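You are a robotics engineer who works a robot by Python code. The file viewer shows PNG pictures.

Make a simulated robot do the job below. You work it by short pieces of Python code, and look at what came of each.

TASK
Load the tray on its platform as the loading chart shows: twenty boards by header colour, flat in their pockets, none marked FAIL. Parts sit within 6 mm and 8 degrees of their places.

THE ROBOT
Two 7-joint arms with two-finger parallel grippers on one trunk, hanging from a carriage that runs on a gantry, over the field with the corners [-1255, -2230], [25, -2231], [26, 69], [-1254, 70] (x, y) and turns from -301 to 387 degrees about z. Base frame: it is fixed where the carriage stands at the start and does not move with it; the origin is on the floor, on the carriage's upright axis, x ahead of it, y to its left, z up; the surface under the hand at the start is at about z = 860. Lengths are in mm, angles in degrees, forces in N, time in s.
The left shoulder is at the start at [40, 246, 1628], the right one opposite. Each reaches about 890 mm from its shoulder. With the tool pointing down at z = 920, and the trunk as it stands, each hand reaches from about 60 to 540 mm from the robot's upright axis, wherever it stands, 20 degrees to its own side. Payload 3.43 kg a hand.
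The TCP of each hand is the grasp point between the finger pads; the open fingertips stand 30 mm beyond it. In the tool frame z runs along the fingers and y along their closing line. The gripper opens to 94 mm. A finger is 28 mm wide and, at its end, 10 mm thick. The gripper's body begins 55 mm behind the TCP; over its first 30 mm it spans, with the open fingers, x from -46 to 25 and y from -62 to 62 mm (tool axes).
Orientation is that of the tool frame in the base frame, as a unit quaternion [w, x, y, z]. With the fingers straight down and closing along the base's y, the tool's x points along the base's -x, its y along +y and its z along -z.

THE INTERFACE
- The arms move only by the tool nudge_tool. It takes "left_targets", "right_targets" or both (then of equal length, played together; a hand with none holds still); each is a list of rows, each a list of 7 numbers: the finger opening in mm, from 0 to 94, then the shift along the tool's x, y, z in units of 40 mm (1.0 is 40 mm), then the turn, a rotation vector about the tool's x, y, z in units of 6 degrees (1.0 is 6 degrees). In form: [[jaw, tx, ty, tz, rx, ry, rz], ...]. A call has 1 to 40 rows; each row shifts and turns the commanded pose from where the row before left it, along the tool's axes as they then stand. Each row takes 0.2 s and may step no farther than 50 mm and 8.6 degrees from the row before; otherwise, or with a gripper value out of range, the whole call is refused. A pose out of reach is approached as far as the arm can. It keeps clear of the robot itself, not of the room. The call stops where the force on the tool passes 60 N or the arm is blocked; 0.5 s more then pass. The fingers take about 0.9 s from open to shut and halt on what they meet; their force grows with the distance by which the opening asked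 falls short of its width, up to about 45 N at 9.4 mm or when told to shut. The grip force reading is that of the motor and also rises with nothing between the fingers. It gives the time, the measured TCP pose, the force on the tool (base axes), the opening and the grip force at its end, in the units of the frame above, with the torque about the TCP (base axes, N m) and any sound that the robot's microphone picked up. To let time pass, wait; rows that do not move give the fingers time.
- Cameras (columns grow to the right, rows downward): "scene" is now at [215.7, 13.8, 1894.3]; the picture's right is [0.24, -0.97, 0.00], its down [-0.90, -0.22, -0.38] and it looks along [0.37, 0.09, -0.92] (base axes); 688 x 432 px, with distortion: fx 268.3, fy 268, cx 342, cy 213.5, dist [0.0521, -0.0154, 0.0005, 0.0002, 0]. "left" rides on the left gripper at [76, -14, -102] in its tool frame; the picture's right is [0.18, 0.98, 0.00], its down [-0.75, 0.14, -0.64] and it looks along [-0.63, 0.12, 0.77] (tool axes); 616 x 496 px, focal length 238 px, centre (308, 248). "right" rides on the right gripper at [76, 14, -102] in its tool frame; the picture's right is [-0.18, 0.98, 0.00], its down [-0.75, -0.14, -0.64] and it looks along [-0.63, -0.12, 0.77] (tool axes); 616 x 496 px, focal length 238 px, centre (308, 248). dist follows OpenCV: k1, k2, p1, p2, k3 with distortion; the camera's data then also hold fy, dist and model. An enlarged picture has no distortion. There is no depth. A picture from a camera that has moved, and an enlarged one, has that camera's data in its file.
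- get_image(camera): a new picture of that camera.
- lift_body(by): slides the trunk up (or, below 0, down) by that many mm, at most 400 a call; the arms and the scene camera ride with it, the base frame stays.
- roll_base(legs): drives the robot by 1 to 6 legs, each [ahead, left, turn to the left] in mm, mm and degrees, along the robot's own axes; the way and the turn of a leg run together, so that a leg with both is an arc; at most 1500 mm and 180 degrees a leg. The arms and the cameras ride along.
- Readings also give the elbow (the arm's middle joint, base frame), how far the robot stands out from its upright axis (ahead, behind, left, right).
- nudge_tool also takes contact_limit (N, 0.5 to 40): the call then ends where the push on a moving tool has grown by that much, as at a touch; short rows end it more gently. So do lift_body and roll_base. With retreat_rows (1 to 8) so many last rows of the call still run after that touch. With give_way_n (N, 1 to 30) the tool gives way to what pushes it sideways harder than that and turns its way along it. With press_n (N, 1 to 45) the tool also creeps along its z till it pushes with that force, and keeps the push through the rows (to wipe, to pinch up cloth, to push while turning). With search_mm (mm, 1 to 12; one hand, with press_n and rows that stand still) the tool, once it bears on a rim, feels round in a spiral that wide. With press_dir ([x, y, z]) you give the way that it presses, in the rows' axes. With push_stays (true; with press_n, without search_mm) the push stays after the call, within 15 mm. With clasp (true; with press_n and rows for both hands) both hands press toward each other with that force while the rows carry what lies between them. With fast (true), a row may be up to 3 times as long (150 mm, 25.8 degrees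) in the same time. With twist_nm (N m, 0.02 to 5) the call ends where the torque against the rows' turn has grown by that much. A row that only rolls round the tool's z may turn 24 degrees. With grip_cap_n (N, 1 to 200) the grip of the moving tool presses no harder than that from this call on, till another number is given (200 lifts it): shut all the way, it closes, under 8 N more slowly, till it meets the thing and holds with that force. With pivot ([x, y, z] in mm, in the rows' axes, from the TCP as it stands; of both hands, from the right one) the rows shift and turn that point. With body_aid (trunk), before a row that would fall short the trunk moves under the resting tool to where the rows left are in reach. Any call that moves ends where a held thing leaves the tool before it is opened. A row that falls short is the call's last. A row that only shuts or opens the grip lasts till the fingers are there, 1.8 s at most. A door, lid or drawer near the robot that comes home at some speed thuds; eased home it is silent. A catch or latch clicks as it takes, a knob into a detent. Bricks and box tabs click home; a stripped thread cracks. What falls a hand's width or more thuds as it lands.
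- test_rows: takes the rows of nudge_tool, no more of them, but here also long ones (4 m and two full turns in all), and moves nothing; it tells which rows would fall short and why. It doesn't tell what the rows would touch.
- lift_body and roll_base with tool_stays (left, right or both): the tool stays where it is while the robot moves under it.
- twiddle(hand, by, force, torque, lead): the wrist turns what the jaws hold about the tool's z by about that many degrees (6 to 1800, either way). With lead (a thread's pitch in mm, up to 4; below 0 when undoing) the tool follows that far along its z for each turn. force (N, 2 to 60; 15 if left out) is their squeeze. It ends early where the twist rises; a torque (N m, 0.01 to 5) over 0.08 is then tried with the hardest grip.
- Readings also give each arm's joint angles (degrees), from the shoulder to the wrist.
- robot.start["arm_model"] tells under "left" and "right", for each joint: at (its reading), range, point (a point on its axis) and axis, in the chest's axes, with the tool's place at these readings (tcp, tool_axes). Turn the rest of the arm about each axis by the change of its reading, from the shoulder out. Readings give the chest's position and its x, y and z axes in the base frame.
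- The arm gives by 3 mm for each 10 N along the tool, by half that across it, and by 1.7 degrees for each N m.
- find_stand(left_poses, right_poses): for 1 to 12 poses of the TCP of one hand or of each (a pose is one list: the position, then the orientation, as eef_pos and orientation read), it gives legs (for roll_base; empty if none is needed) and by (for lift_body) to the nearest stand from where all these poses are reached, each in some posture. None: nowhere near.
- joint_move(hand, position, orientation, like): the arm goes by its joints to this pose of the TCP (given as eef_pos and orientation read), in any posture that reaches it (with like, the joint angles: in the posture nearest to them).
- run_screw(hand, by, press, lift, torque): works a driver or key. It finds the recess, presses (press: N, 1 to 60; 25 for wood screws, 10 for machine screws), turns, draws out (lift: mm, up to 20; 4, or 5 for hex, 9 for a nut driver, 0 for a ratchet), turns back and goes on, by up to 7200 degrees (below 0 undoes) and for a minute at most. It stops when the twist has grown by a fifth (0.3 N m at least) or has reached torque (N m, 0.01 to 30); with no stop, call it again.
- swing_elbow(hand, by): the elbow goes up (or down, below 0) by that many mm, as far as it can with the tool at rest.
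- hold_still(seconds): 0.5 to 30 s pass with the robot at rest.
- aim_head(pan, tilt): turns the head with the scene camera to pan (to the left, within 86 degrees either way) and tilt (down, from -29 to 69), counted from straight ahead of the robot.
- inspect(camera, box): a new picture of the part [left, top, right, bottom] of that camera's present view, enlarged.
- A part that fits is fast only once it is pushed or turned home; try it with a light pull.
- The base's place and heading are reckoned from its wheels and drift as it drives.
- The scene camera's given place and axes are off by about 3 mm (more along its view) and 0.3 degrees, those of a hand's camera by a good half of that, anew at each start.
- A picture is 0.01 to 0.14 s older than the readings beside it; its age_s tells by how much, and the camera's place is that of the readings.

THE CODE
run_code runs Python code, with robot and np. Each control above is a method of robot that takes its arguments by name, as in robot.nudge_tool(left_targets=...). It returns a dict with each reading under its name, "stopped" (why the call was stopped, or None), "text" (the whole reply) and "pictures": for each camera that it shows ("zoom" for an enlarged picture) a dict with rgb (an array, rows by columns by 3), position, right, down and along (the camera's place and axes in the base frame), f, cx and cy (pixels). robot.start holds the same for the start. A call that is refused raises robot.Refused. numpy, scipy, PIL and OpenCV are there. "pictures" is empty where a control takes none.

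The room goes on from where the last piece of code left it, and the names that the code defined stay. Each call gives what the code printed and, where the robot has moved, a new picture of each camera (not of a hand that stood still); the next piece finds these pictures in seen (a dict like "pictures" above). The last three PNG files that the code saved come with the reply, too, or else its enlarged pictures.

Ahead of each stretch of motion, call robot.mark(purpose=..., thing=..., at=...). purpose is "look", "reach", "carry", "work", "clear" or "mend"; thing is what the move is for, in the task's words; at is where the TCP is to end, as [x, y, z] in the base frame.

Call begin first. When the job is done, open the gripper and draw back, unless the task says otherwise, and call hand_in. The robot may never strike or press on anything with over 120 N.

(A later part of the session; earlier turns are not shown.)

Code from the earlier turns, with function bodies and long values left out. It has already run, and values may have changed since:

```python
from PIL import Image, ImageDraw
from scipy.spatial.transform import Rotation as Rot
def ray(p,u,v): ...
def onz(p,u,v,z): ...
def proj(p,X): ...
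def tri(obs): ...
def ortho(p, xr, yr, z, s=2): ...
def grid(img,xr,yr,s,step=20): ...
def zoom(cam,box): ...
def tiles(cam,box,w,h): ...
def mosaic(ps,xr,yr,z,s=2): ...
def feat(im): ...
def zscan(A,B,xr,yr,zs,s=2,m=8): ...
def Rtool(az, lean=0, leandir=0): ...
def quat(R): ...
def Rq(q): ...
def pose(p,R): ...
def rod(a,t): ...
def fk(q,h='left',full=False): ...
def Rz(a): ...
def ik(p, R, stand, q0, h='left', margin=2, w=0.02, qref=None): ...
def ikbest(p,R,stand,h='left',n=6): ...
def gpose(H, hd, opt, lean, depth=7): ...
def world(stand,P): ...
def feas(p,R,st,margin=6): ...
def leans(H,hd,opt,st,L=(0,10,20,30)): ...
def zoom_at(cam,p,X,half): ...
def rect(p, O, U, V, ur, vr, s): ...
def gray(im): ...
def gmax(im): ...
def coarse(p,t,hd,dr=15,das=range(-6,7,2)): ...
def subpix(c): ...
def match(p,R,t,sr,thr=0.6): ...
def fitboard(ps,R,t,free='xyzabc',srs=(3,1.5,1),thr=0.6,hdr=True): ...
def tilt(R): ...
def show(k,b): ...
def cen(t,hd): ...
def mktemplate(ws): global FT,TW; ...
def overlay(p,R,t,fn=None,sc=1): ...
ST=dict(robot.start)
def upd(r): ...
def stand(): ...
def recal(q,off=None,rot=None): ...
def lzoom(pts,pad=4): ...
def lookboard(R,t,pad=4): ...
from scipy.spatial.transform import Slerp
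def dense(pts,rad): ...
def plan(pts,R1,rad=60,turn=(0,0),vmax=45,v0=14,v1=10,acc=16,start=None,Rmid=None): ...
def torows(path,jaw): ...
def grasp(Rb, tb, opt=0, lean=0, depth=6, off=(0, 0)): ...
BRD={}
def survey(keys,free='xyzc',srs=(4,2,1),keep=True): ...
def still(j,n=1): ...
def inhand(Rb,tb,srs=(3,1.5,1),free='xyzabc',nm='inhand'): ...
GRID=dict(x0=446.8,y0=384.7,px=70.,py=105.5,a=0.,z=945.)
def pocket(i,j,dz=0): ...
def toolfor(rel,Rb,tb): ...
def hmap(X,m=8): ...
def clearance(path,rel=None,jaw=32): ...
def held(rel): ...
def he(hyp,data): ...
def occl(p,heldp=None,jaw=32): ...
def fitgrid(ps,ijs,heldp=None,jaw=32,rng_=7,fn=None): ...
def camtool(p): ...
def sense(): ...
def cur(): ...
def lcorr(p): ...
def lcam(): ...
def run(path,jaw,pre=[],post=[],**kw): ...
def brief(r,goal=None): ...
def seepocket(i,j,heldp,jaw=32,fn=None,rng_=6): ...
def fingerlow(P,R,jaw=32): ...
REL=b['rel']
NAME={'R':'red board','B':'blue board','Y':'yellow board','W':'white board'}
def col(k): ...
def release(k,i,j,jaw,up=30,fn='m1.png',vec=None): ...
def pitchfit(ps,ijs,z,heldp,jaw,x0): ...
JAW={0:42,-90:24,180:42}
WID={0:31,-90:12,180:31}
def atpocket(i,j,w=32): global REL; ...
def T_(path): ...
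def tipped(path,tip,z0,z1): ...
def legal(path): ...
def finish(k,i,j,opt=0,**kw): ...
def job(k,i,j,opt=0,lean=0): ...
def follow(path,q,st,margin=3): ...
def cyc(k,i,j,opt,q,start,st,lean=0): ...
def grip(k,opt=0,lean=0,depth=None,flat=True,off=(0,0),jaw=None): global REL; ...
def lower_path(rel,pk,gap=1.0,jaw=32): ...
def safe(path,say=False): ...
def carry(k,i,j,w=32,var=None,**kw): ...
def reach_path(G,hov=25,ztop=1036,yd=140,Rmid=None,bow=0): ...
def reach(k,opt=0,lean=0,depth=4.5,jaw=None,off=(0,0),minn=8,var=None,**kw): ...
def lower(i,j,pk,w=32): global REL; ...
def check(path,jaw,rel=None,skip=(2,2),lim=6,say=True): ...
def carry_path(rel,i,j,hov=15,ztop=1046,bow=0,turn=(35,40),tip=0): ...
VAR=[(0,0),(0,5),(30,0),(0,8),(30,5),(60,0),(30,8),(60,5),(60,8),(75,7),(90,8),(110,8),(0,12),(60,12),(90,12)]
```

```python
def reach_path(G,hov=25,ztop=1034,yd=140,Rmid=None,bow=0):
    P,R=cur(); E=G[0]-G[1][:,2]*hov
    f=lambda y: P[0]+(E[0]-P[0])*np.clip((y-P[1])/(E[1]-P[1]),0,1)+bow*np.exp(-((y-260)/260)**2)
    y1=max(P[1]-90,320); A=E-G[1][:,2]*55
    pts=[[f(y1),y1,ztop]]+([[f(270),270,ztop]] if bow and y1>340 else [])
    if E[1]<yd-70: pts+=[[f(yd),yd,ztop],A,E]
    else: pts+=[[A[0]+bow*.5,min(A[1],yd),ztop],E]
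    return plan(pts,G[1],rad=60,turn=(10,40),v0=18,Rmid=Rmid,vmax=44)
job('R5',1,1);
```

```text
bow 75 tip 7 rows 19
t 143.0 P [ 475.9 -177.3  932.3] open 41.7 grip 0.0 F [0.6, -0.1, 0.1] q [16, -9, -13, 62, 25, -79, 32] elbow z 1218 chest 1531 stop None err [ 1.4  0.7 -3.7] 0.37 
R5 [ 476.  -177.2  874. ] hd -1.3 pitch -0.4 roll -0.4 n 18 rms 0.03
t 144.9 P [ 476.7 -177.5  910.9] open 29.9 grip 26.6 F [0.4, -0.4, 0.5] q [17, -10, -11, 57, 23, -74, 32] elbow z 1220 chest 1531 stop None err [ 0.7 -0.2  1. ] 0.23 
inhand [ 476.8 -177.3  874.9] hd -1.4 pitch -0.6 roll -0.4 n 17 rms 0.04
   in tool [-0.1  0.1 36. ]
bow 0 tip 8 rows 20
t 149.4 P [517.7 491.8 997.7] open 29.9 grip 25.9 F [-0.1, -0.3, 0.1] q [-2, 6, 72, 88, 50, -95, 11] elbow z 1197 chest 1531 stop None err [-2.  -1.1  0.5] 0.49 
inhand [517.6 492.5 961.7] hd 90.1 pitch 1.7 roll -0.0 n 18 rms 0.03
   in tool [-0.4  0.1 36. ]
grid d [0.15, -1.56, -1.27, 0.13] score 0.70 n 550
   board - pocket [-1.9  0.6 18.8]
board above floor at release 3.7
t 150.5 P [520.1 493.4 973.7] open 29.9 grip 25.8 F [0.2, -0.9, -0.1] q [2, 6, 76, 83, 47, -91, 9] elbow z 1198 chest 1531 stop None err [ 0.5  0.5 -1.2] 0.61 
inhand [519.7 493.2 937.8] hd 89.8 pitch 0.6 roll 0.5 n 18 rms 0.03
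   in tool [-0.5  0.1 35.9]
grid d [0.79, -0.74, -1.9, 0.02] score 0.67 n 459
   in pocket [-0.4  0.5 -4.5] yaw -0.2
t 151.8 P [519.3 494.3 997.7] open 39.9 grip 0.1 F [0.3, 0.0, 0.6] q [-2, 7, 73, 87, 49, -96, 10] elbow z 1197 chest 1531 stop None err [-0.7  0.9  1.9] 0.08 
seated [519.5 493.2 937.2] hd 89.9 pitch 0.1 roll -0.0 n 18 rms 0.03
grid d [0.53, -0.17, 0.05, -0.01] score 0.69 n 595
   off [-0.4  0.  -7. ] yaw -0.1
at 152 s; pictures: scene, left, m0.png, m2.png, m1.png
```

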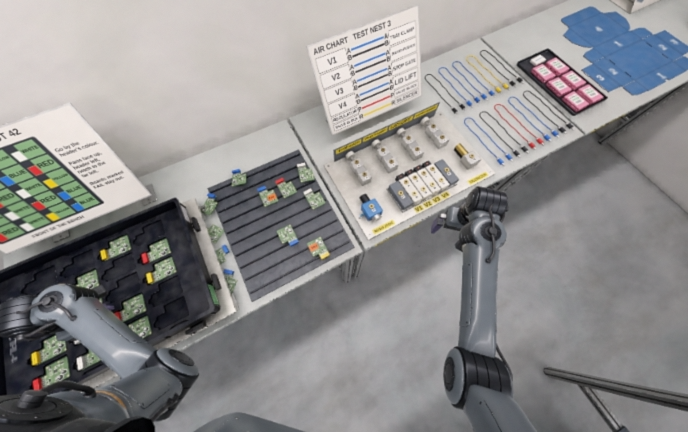

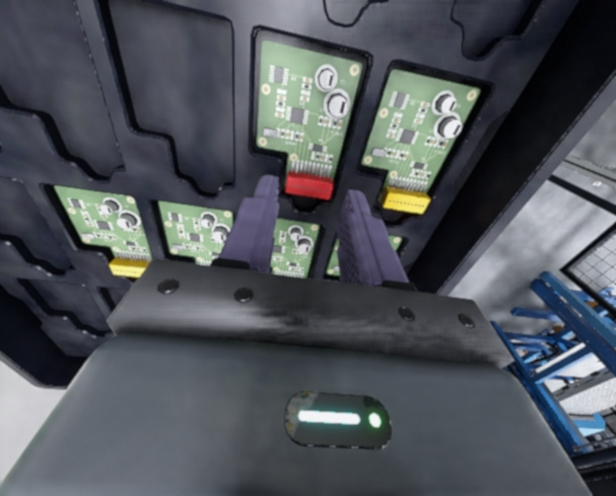

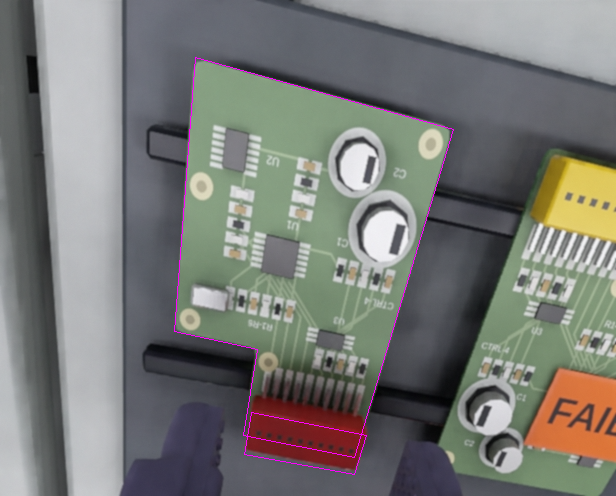

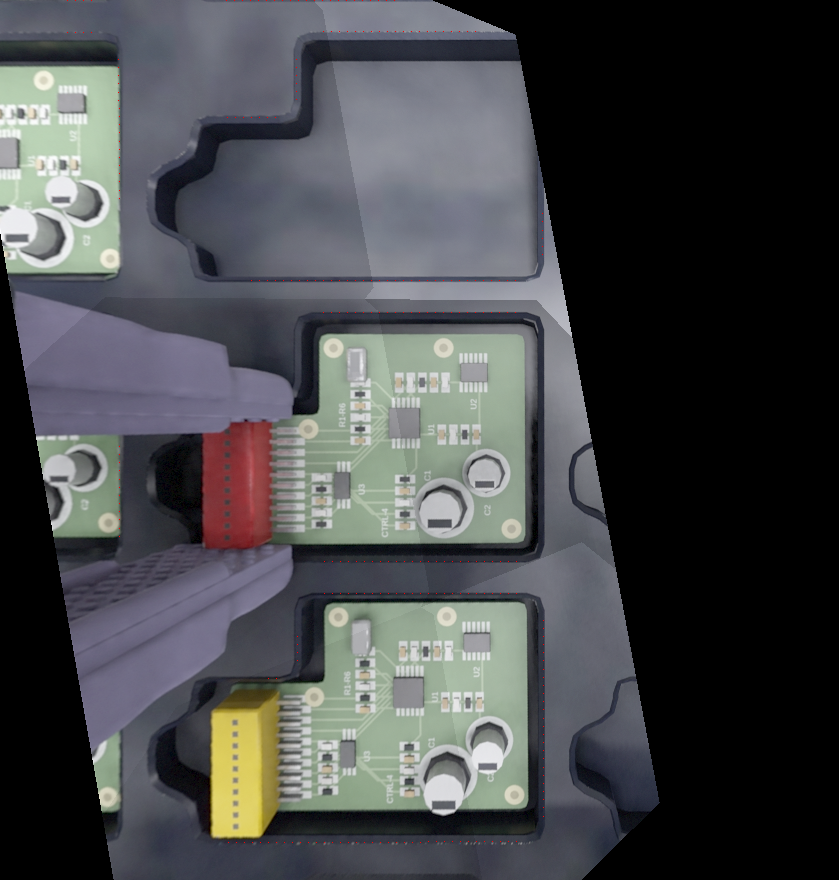

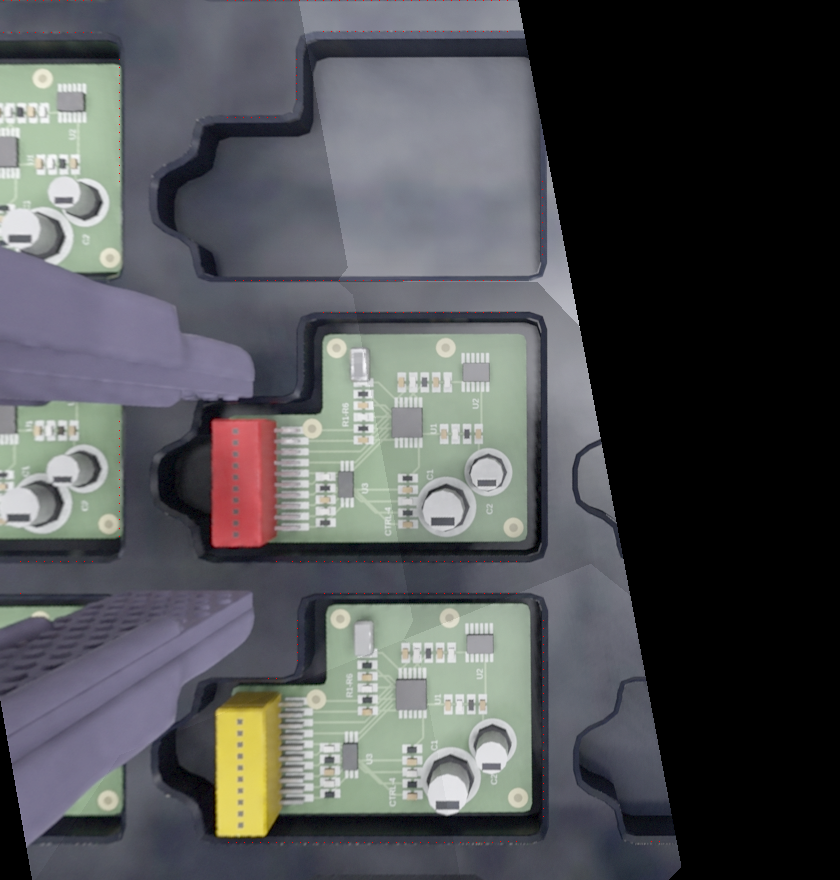

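```python
P,R=cur()
pf=lcorr(zoom('left',[90,150,530,400]))
g=lambda im:np.clip((im/255.)**0.6*255,0,255).astype(np.uint8)
im,_=rect(pf,P+R[:,0]*13.8,R[:,2],R[:,1],(-70,40),(-70,70),7); grid(g(im),(-70,40),(-70,70),7,10).save('m0.png')
pf=lcorr(zoom('left',[0,220,616,496]))
im,_=rect(pf,P+R[:,0]*25,R[:,2],R[:,1],(-105,-40),(-90,90),6); grid(g(im),(-105,-40),(-90,90),6,10).save('m1.png')
SC=robot.get_image(camera='scene')['pictures']['scene']
Image.fromarray(zoom('scene',[415,175,530,260])['rgb']).save('m2.png')
print(ST['left_opening'])
```

```text
39.9
at 152 s; pictures: m0.png, m1.png, m2.png
```

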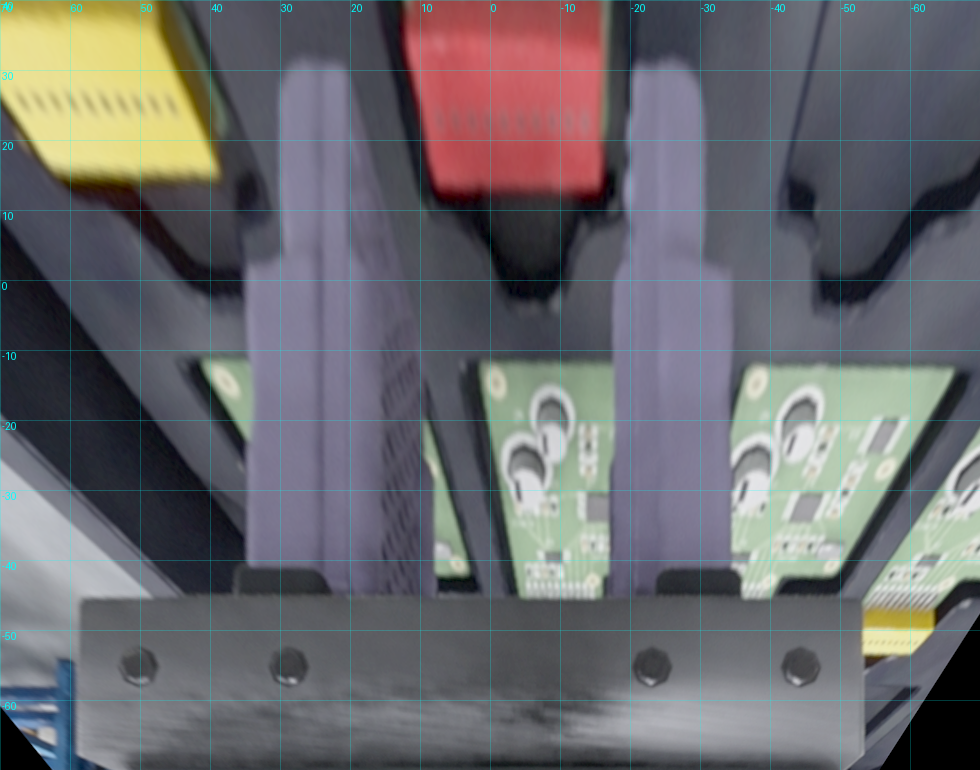

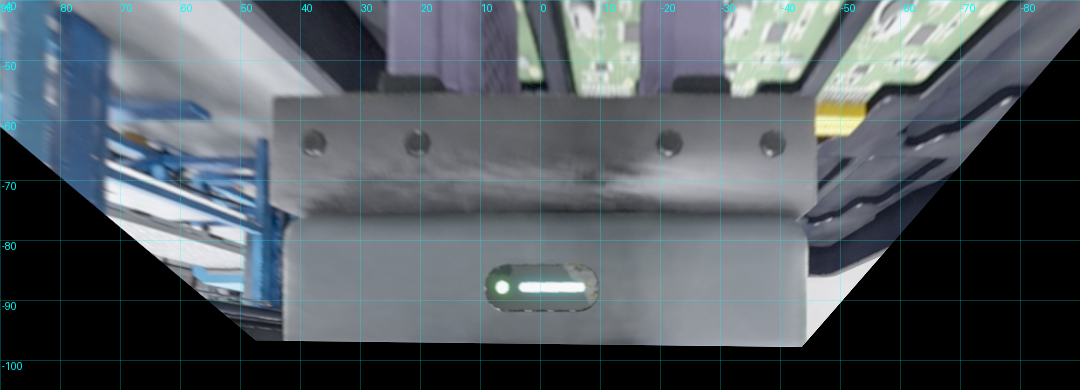

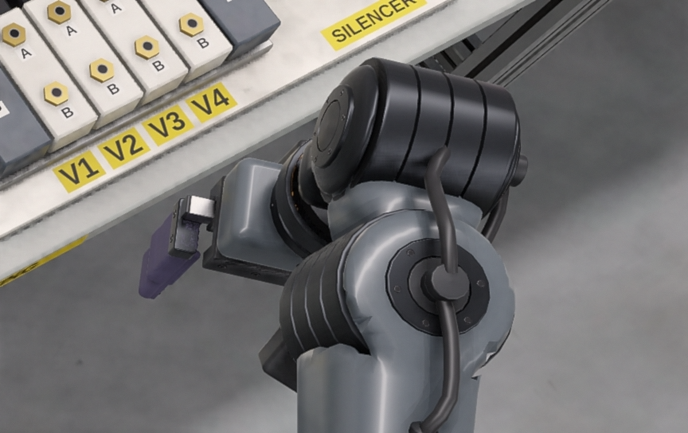

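```python
job('B1',3,1,-90);
```

```text
bow 0 tip 8 rows 16
t 155.4 P [508.2 -45.9 935.1] open 23.9 grip 0.1 F [-0.2, -0.6, -0.5] q [7, -10, 1, 77, 55, -78, 78] elbow z 1199 chest 1531 stop None err [ 3.7  0.1 -0.9] 0.55 
B1 [504.3 -44.2 875.2] hd 179.6 pitch -0.1 roll 0.2 n 14 rms 0.02
t 157.4 P [502.5 -45.4 911.4] open 10.8 grip 29.2 F [-0.3, -0.3, -0.6] q [7, -11, 4, 73, 49, -74, 81] elbow z 1203 chest 1532 stop None err [-1.8 -1.2  0.3] 0.36 
inhand [501.6 -45.9 875.1] hd 179.6 pitch 0.1 roll 0.1 n 15 rms 0.03
   in tool [ 0.8  0.9 36.2]
bow 0 tip 8 rows 18
t 161.5 P [661.3 493.9 997.1] open 10.8 grip 29.0 F [-0.1, -0.4, -0.1] q [8, 22, 72, 65, 7, -88, -38] elbow z 1229 chest 1532 stop None err [ 1.1  1.2 -0.3] 0.17 
inhand [660.8 494.7 960.9] hd 90.1 pitch -0.1 roll 0.2 n 15 rms 0.03
   in tool [ 0.7  1.  36.3]
grid d [0.34, -1.05, -0.91, -0.0] score 0.65 n 776
   board - pocket [ 0.7  2.2 17.6]
board above floor at release 3.3
t 162.6 P [661.3 491.2 975.1] open 10.8 grip 28.8 F [0.1, 0.6, -0.8] q [8, 22, 72, 61, 7, -84, -38] elbow z 1231 chest 1532 stop None err [ 1.  -1.   0.1] 0.21 
inhand [660.8 492.  938.7] hd 90.1 pitch -0.1 roll 0.2 n 15 rms 0.03
   in tool [ 0.7  0.9 36.4]
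grid d [1.14, -0.77, -1.04, 0.0] score 0.63 n 608
   in pocket [-0.  -0.8 -4.5] yaw 0.1
t 163.9 P [659.9 491.  996.4] open 20.9 grip 0.0 F [-0.2, 0.6, -0.7] q [7, 21, 72, 66, 7, -88, -38] elbow z 1232 chest 1532 stop None err [-1.3 -0.2 -0.6] 0.13 
seated [660.  492.  937.7] hd 89.9 pitch -0.1 roll 0.3 n 14 rms 0.03
grid d [0.06, -1.48, 1.14, 0.01] score 0.61 n 758
   off [ 0.2 -0.2 -7.7] yaw -0.1
at 164 s; pictures: scene, left, m0.png, m2.png, m1.png
```

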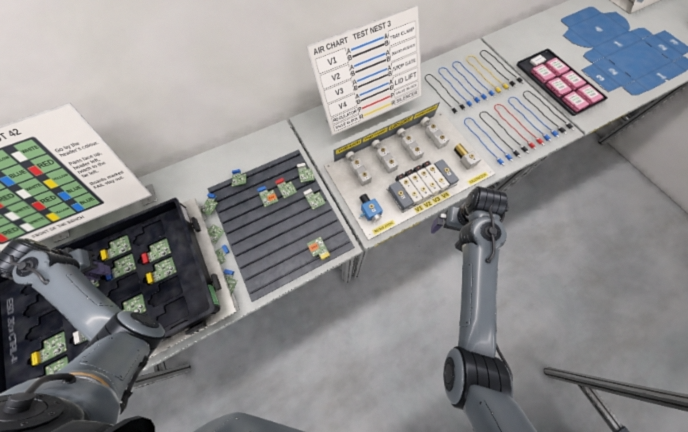

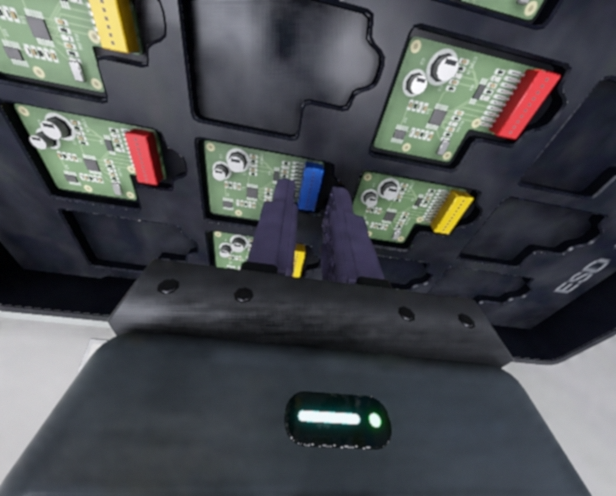

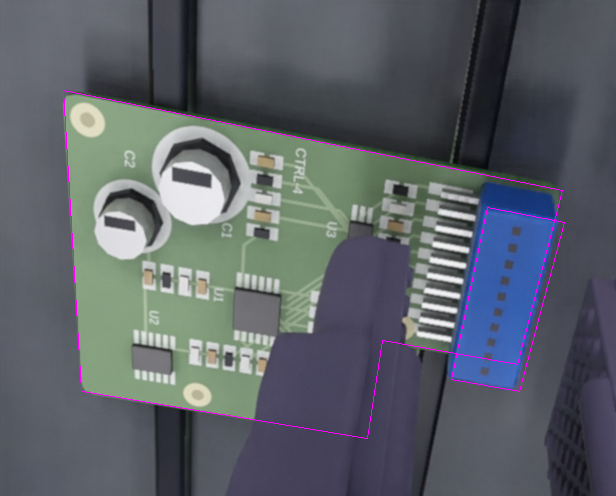

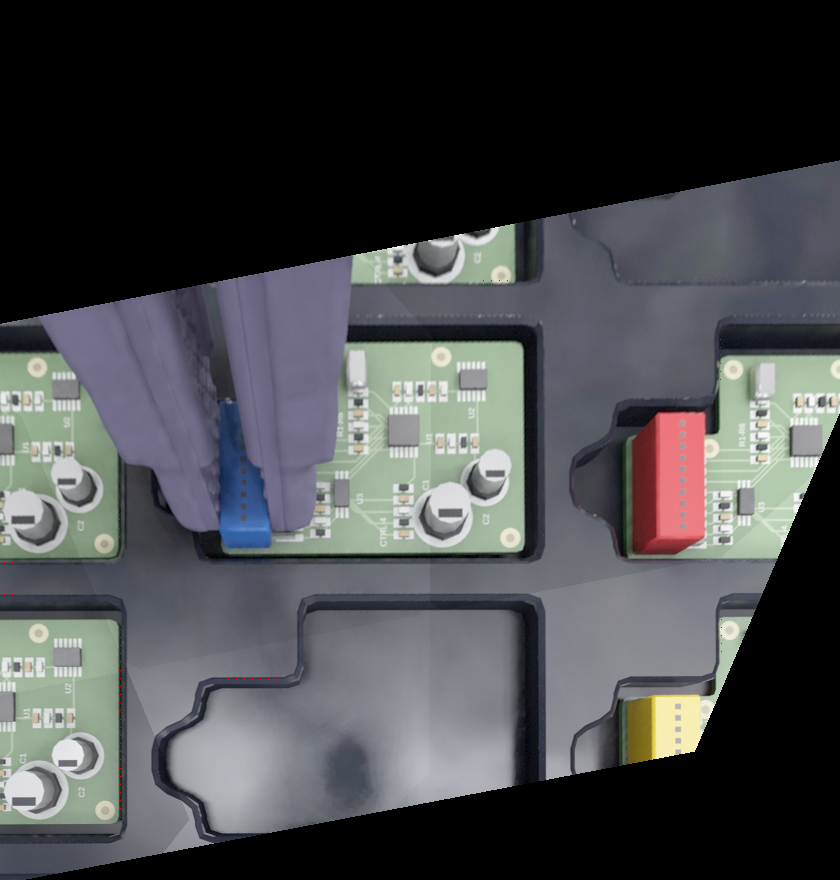

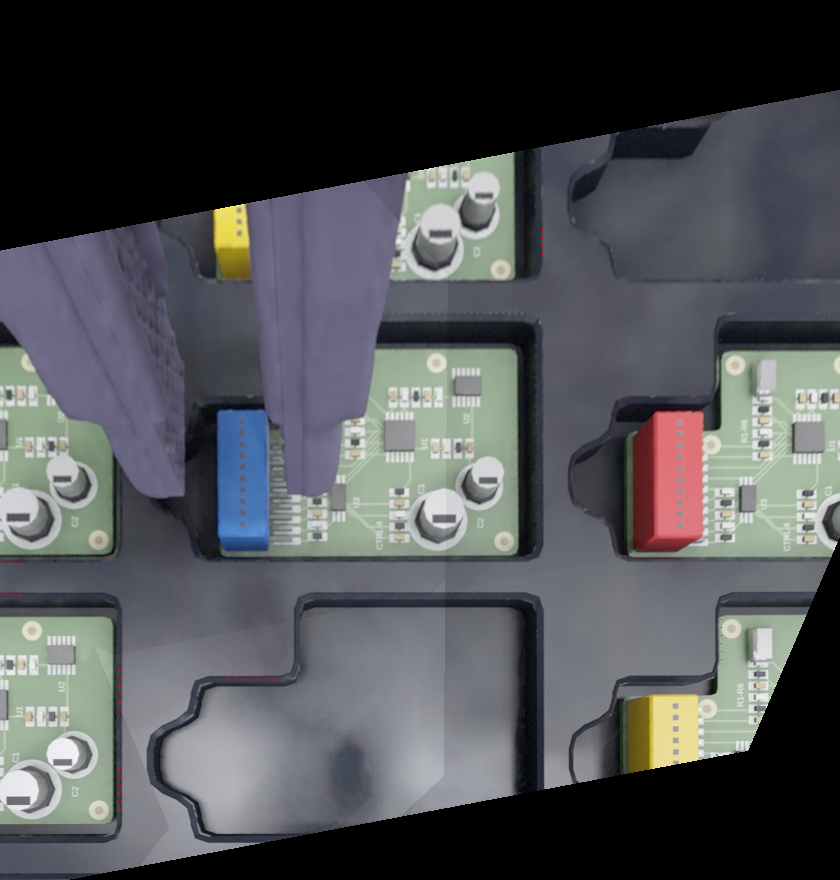

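```python
BOX={'table':((360,1000),(-240,830),(800,858.7)),'mat':((390,863),(-227,158.5),(850,865)),'plat':((378,822),(200,820),(899,906.5)),
'clip1':((466,526),(216,231),(906,925)),'clip2':((685,751),(216,231),(906,925)),'wallR':((393,797),(230,243),(906,986)),'wallF':((393,407),(230,790),(906,986)),
'wallB':((784,797),(230,790),(906,986)),'wallL':((393,797),(777,790),(906,986)),'insert':((400,790),(240,780),(906,944)),'foot':((742,815),(196,270),(850,863)),'leg':((752,803),(213,260),(850,900)),'chart':((875,1000),(300,760),(850,1400))}
for n in range(10): BOX['rib%d'%n]=((416.5+46.9*n,423.5+46.9*n),(-221,153.5),(850,873.4))
def boxpts(xr,yr,zr,st=4):
    g=[np.linspace(a,b,max(2,int(abs(b-a)/st)+1)) for a,b in(xr,yr,zr)]; X=np.stack(np.meshgrid(*g,indexing='ij'),-1)
    m=np.ones(X.shape[:3],bool); m[1:-1,1:-1,1:-1]=False; return X[m]
def handpts(jaw):
    h=jaw/2; L=[]
    for s in(-1,1): L+=[boxpts((-13.8,13.8),(s*h,s*(h+10)),(2,27),3),boxpts((-13.8,13.8),(s*h,s*(h+8)),(27,30.5),3),boxpts((-14,14),(s*h,s*(h+14.5)),(-55,2),3)]
    return {'finger':np.vstack(L),'body':boxpts((-46,25),(-46,46),(-140,-55),6),'cam':boxpts((50,100),(-42,14),(-130,-80),6)}
BP=np.vstack([boxpts((-71.7,-18.5),(-37.7,16.3),(-1.8,0),4),boxpts((-18.5,6.2),(-16.4,16.3),(-1.8,0),4),boxpts((-6,6),(-15.4,15.4),(0,10.9),4),boxpts((-56,-45),(2,12),(0,8.6),4),boxpts((-66,-58),(-6,2),(0,8.3),4)])
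def sdf(X,b):
    b=np.array(b,float); c=b.mean(1); h=(b[:,1]-b[:,0])/2; d=np.abs(X-c)-h
    return np.linalg.norm(np.maximum(d,0),axis=1)+np.minimum(d.max(1),0)
def clear3(P,R,jaw,rel=None,skip=()):
    parts=handpts(jaw) if jaw is not None else {}
    if rel is not None: parts['board']=BP@rel[0].T+rel[1]
    out={}
    for k,X in parts.items():
        X=X@R.T+P; v=[(float(sdf(X,b).min()),n) for n,b in BOX.items() if (k,n) not in skip]; v.sort(); out[k]=v[:2]
    return out
def fmt(o): return ' | '.join(k+' '+','.join('%s %.1f'%(n,d) for d,n in v) for k,v in o.items())
def pathclear(path,jaw,rel=None,skip=(),sub=2):
    for n,((Pa,Ra),(Pb,Rb)) in enumerate(zip(path[:-1],path[1:])):
        best={}
        for s in np.arange(1,sub+1)/sub:
            o=clear3(Pa*(1-s)+Pb*s,Slerp([0,1],Rot.from_matrix([Ra,Rb]))(s).as_matrix(),jaw,rel,skip)
            for k,v in o.items():
                if k not in best or v[0][0]<best[k][0][0]: best[k]=v[:1]
        print('  ',n+1,Pb,fmt(best))
def sidelean(G,mu,dirn=90):
    P,R=G; tip=P+30*R[:,2]; a=np.radians(dirn); Q=Rot.from_rotvec(np.array([np.sin(a),-np.cos(a),0])*np.radians(mu)).as_matrix()
    R=Q@R; return tip-30*R[:,2],R
BRD['U2']=(Rz(-84),np.array([602.0,175.7,860.5])); BRD['U1']=(Rz(-42.6),np.array([520.0,192,860.5]))
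for mu in(0,4,6):
    G=sidelean(grasp(*BRD['U2'],90,0,5),mu,96); print(mu,G[0],fmt(clear3(*G,20)))
G=sidelean(grasp(*BRD['U2'],90,0,5),5,96)
JAW[90]=20; WID[90]=12
def reach_gap(G,hov=25,ztop=1034,bow=0,side=35):
    P,R=cur(); E=G[0]-G[1][:,2]*hov
    f=lambda y: P[0]+(E[0]-P[0])*np.clip((y-P[1])/(E[1]-P[1]),0,1)+bow*np.exp(-((y-260)/260)**2)
    y1=max(P[1]-90,320)
    return plan([[f(y1),y1,ztop],[E[0]+bow*.5,E[1]-side,ztop],[E[0],E[1]-side*.3,E[2]+35],E],G[1],rad=45,turn=(10,60),v0=18,vmax=44)
for tip in(0,5,8):
    path=tipped(reach_gap(G),tip,985,1032); print(tip,len(path),safe(path),legal(path),T_(path))
pathclear(path,20)
```

```text
0 [602.  175.7 896.3] finger plat -1.5,mat 0.8 | body wallR 3.7,insert 15.6 | cam wallR 45.6,clip1 61.6
4 [602.2 173.6 896.2] finger mat -0.5,plat 0.7 | body wallR 9.8,insert 22.3 | cam wallR 53.3,clip1 66.7
6 [602.3 172.6 896.1] finger mat -1.1,rib4 1.6 | body wallR 12.8,insert 25.6 | cam wallR 57.1,clip1 69.3
0 14 False True every row is in reach
5 14 True True every row is in reach
8 14 True True every row is in reach
   1 [ 657.3  476.4 1002.5] finger insert 24.4 | body wallB 106.3 | cam insert 132.2
   2 [ 652.3  448.5 1014.1] finger insert 32.4 | body insert 116.0 | cam insert 136.1
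   3 [ 645.5  409.9 1027.5] finger insert 44.2 | body insert 126.6 | cam insert 144.1
   4 [ 638.8  368.8 1033.7] finger insert 53.5 | body wallR 121.9 | cam wallR 134.1
   5 [ 632.3  327.2 1034. ] finger insert 56.7 | body wallR 101.8 | cam wallR 115.5
   6 [ 625.8  285.6 1034. ] finger wallR 29.9 | body wallR 96.2 | cam wallR 110.7
   7 [ 619.3  243.9 1034. ] finger wallR 15.2 | body wallR 97.1 | cam wallR 111.6
   8 [ 612.8  202.3 1034. ] finger wallR 16.4 | body wallR 99.4 | cam wallR 114.1
   9 [ 606.3  161.  1031.3] finger wallR 33.5 | body wallR 100.1 | cam wallR 122.7
   10 [602.5 147.7 996.7] finger wallR 52.8 | body wallR 79.3 | cam wallR 120.1
   11 [602.5 159.6 958.5] finger plat 29.7 | body wallR 40.0 | cam wallR 87.1
   12 [602.5 167.4 932.8] finger plat 9.1 | body wallR 17.9 | cam wallR 66.9
   13 [602.5 170.9 921.1] finger plat 5.7 | body wallR 13.5 | cam wallR 59.5
at 164 s; pictures: scene
```

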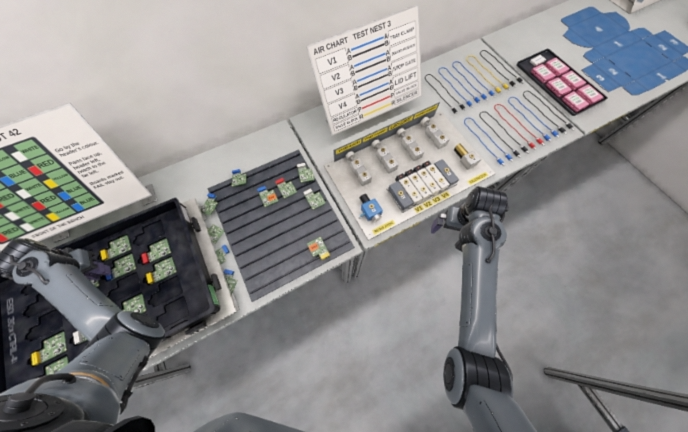

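```python
G=grasp(*BRD['U2'],180,6,6,(-3,0)); print(G[0],fmt(clear3(*G,40)))
rel=(G[1].T@BRD['U2'][0],G[1].T@(BRD['U2'][1]-G[0]))
def yawpath(pts,R1,dyaw,**kw):
    # turn by dyaw about z (any size), the rest of the rotation blended in
    P0,R0=kw.get('start') or cur(); Rh=Rz(dyaw/2)@R0; Rh1=Rz(-dyaw/2)@R1
    return plan(pts,R1,Rmid=Slerp([0,1],Rot.from_matrix([Rh,Rh1]))(.5).as_matrix(),**kw)
def pullout(rel,i,j,dyaw,lift=18,out=(0,-62),bow=0,tip=0,start=None,ztop=1046,t0=85):
    P,R=start or cur(); T=toolfor(rel,*pocket(i,j,17)); E=T[0]; ztop=ztop+(E[2]-17-GRID['z']-36)
    A=P+[0,0,lift]; B=A+[out[0],out[1],2]; C=np.array([B[0],B[1]-10,ztop])
    pts=[A,B+[0,-10,0],C,[(C[0]+E[0])/2+bow,270,ztop],[E[0]+bow*.3,E[1]-10,ztop],E]
    path=yawpath(pts,T[1],dyaw,rad=[4,14,55,55,55],turn=(t0,30),start=(P,R),v0=8,acc=5,vmax=43)
    return tipped(path,tip,E[2]+8,ztop) if tip else path
p1=reach_gap(G); q0=follow(p1+[G],np.array(ST['left_joint angles']),stand()); print(safe(p1),T_(p1),np.round(q0[-1]))
for ij in((1,0),(0,0)):
    for bow,tip in((0,0),(30,4),(50,6)):
        path=pullout(rel,*ij,-186,start=G,bow=bow,tip=tip); qs=follow(path,q0[-1,:7],stand()); z=(qs[:,6]>-80)&(qs[:,6]<22)
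        print(ij,bow,tip,len(path),legal(path),np.round(qs[-1]),'J2min %d zoneJ6 %.1f J6min %d'%(qs[:,1].min(),qs[z,5].min(),qs[:,5].min()))
pathclear(path,31,rel)
```

```text
[602.  175.6 896.6] finger mat 3.7,table 6.1 | body wallR 9.8,insert 23.2 | cam rib4 92.3,rib5 92.3
False every row is in reach [  8.  -1.  31.  70.  44. -74.  65.   0.   0.]
(1, 0) 0 0 33 True [   6.   -8.   84.  100.  -18.  -98. -114.    0.    0.] J2min -11 zoneJ6 -100.5 J6min -103
(1, 0) 30 4 33 True [   7.   -7.   87.  100.  -26.  -98. -108.    0.    0.] J2min -11 zoneJ6 -96.6 J6min -100
(1, 0) 50 6 33 True [   8.   -7.   89.   99.  -32.  -98. -105.    0.    0.] J2min -10 zoneJ6 -96.0 J6min -99
(0, 0) 0 0 33 True [   5.  -17.   90.  109.  -10.  -97. -127.    0.    0.] J2min -19 zoneJ6 -98.8 J6min -102
(0, 0) 30 4 33 True [   7.  -16.   94.  109.  -20.  -97. -121.    0.    0.] J2min -19 zoneJ6 -95.1 J6min -99
(0, 0) 50 6 33 True [   9.  -16.   96.  109.  -26.  -98. -117.    0.    0.] J2min -19 zoneJ6 -94.3 J6min -98
   1 [602.  175.6 903.1] finger mat 5.2 | body wallR 9.8 | cam rib4 95.6 | board table 3.3
   2 [602.  173.9 914.1] finger plat 7.8 | body wallR 10.7 | cam rib4 104.3 | board mat 10.3
   3 [602.  157.5 915.1] finger rib4 12.4 | body wallR 19.7 | cam rib4 110.3 | board rib4 3.8
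   4 [602.  136.1 915.7] finger rib4 12.6 | body wallR 38.6 | cam rib4 111.1 | board rib4 4.1
   5 [602.  109.8 918. ] finger rib4 13.8 | body wallR 62.5 | cam rib4 112.5 | board rib3 5.5
   6 [602.  103.6 945.3] finger rib4 27.3 | body wallR 81.4 | cam rib4 127.4 | board rib3 20.4
   7 [602.  103.6 969.9] finger rib4 52.7 | body wallR 88.4 | cam rib4 153.3 | board plat 25.4
   8 [602.  103.6 991. ] finger rib4 75.4 | body wallR 94.4 | cam rib4 176.2 | board plat 40.4
   9 [ 601.7  105.6 1010. ] finger rib4 95.4 | body wallR 103.0 | cam rib3 196.1 | board wallR 43.6
   10 [ 600.6  112.3 1026.2] finger wallR 91.6 | body wallR 110.5 | cam wallR 194.6 | board wallR 37.4
   11 [ 598.8  124.1 1037.8] finger wallR 81.4 | body wallR 115.5 | cam wallR 186.3 | board wallR 30.7
   12 [ 596.5  138.7 1043.9] finger wallR 69.2 | body wallR 118.2 | cam wallR 174.1 | board wallR 26.5
   13 [ 594.   153.9 1046. ] finger wallR 56.8 | body wallR 117.6 | cam wallR 160.6 | board wallR 25.2
   14 [ 591.7  168.9 1046.1] finger wallR 45.5 | body wallR 111.6 | cam wallR 147.9 | board wallR 25.0
   15 [ 589.3  183.6 1046.1] finger wallR 37.1 | body wallR 107.7 | cam wallR 136.0 | board wallR 23.1
   16 [ 587.   198.2 1046.1] finger wallR 29.0 | body wallR 107.3 | cam wallR 123.7 | board wallR 22.9
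   17 [ 584.7  212.6 1046.1] finger wallR 27.1 | body wallR 108.0 | cam wallR 117.9 | board wallR 21.7
   18 [ 582.1  227.1 1046.1] finger wallR 27.4 | body wallR 108.7 | cam wallR 117.5 | board wallR 21.8
   19 [ 578.2  241.3 1046.1] finger wallR 27.0 | body wallR 108.3 | cam wallR 117.0 | board wallR 21.5
   20 [ 573.   255.2 1046.1] finger wallR 26.4 | body wallR 107.2 | cam wallR 116.7 | board wallR 21.1
   21 [ 566.4  268.8 1046.1] finger wallR 26.4 | body wallR 106.5 | cam wallR 119.2 | board wallR 22.0
   22 [ 558.3  282.1 1046.1] finger wallR 30.7 | body wallR 106.7 | cam wallF 122.2 | board wallR 23.9
   23 [ 548.6  294.8 1046.1] finger wallR 35.0 | body wallR 109.9 | cam wallF 122.0 | board wallR 24.4
   24 [ 537.2  307.1 1046.1] finger wallR 42.7 | body wallR 113.7 | cam wallF 122.2 | board wallR 23.8
   25 [ 524.6  319.3 1046.1] finger wallR 52.8 | body wallR 116.0 | cam wallF 122.9 | board wallR 23.4
   26 [ 511.   332.5 1046.1] finger wallR 65.1 | body wallF 115.9 | cam wallF 124.2 | board wallR 25.3
   27 [ 495.9  347.  1045.6] finger insert 67.8 | body wallF 111.8 | cam wallF 125.7 | board wallR 32.1
   28 [ 478.9  362.9 1040.4] finger wallF 53.4 | body wallF 105.0 | cam wallF 123.6 | board wallR 43.1
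   29 [ 464.6  375.7 1028.9] finger wallF 35.9 | body wallF 93.8 | cam wallF 113.3 | board wallF 43.3
   30 [ 456.   382.7 1015.5] finger wallF 24.1 | body wallF 81.0 | cam wallF 99.4 | board insert 32.2
   31 [ 451.5  386.  1004.3] finger wallF 19.0 | body wallF 70.4 | cam wallF 87.5 | board insert 22.4
   32 [449.3 387.5 997.3] finger wallF 14.6 | body wallF 63.4 | cam wallF 80.4 | board insert 15.4
at 164 s; pictures: scene
```

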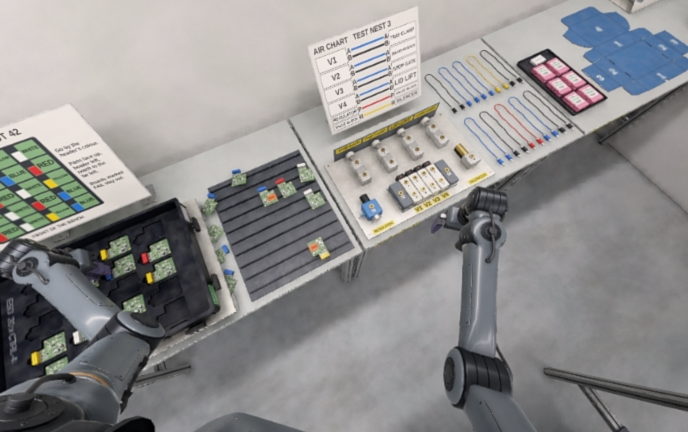

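```python
def reach2(k,G,jaw,var=VAR,free='xyzabc',**kw):
    for bow,tip in var:
        path=reach_gap(G,bow=bow,**kw)
        if tip: path=tipped(path,tip,985,1032)
        if legal(path) and safe(path) and T_(path).startswith('every'): break
    else: raise RuntimeError('no path')
    cl=min(v[0][0] for P,R in path[1:] for v in clear3(P,R,jaw).values()); print('bow',bow,'tip',tip,'rows',len(path)-1,'clear %.1f'%cl); assert cl>4
    robot.mark(purpose='reach',thing=NAME[col(k)],at=G[0].tolist()); r=run(path,jaw); assert r['stopped'] is None
    R0,t0=BRD[k]; p=lookboard(R0,t0,8); b=fitboard([p],R0,t0,free,srs=(5,3,1.5,1)); show(k,b)
    overlay(p,*((b['R'],b['t']) if b else BRD[k]),'m0.png',2); return b
b=reach2('U2',G,40,free='xyzc')
for k in('U1','U3'):
    p=lookboard(*BRD[k],8); bb=fitboard([p],*BRD[k],srs=(4,2,1.5,1)); show(k,bb)
    if bb: overlay(p,bb['R'],bb['t'],'m%s.png'%k[1])
```

```text
bow 0 tip 5 rows 17 clear 7.8
t 167.8 P [602.7 173.4 922.1] open 39.8 grip 0.1 F [0.6, 0.1, 0.2] q [8, 0, 28, 73, 54, -78, 58] elbow z 1198 chest 1532 stop None err [0.4 0.5 0.7] 0.12 
U2 [601.7 176.4 861.9] hd -83.9 pitch 0.0 roll 0.0 n 15 rms 0.04
U1 None
U3 [710.2 227.9 864.1] hd 31.8 pitch -0.0 roll -7.0 n 17 rms 0.07
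at 168 s; pictures: scene, left, m0.png, m3.png
```

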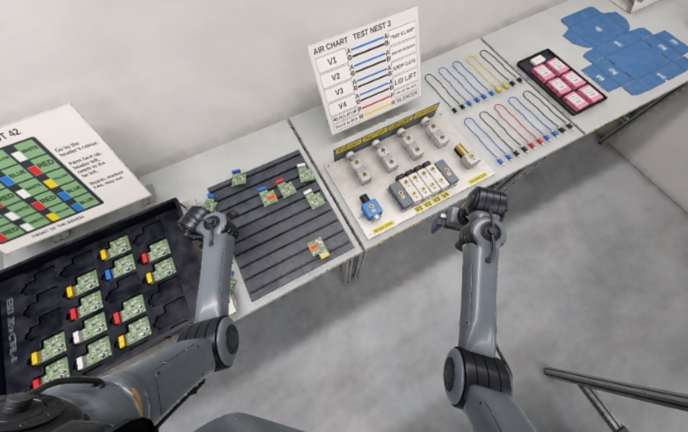

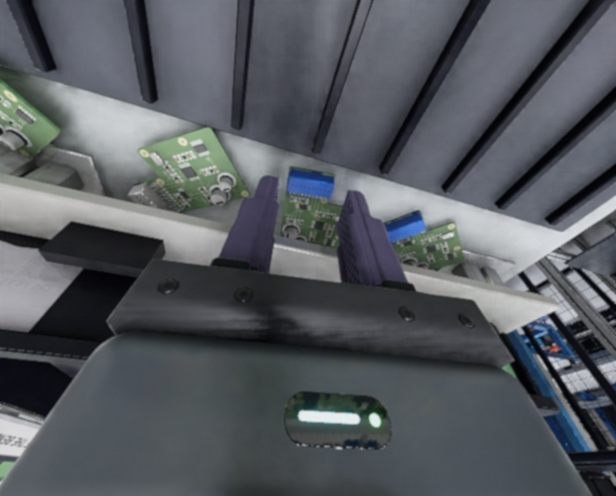

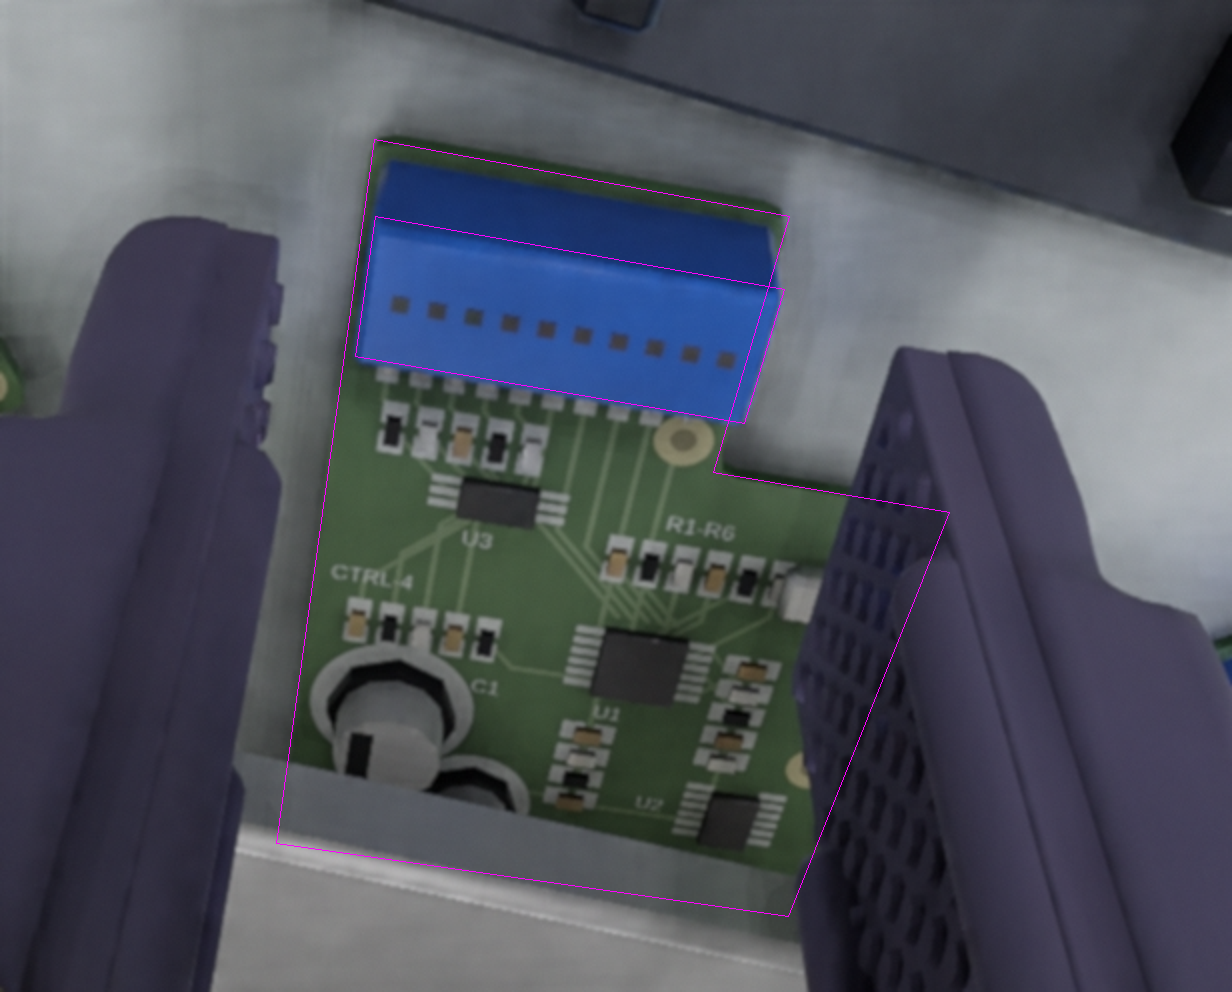

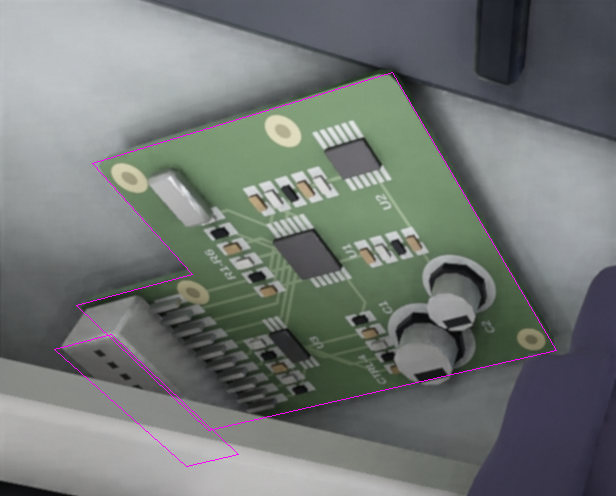

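```python
BRD['U2']=(b['R'],b['t']); BRD['U3']=(bb['R'],bb['t']+[0,-.3,-.6])
pA=lcorr(zoom('left',[370,180,570,320])); pB=lcorr(zoom('left',[0,60,260,240]))
xr=(370,860); yr=(140,290)
Image.fromarray(np.hstack([np.array(grid(g(mosaic([pA,pB],xr,yr,z,2.4)),xr,yr,2.4,10)) for z in(862,865,874)])).save('m1.png')
b=grip('U2',180,6,depth=6,off=(-3,0),jaw=40); overlay(b['p'],b['R'],b['t'],'m0.png')
```

```text
t 169.7 P [603.6 177.7 897.3] open 29.7 grip 26.3 F [-0.1, 0.9, 0.5] q [10, -2, 33, 69, 48, -73, 59] elbow z 1199 chest 1532 stop None err [ 1.8  1.4 -0.6] 0.24 
inhand [603.6 177.7 860.6] hd -83.8 pitch -0.0 roll 0.1 n 12 rms 0.02
   in tool [ 3.9  0.1 36.5]
at 170 s; pictures: scene, left, m1.png, m0.png
```

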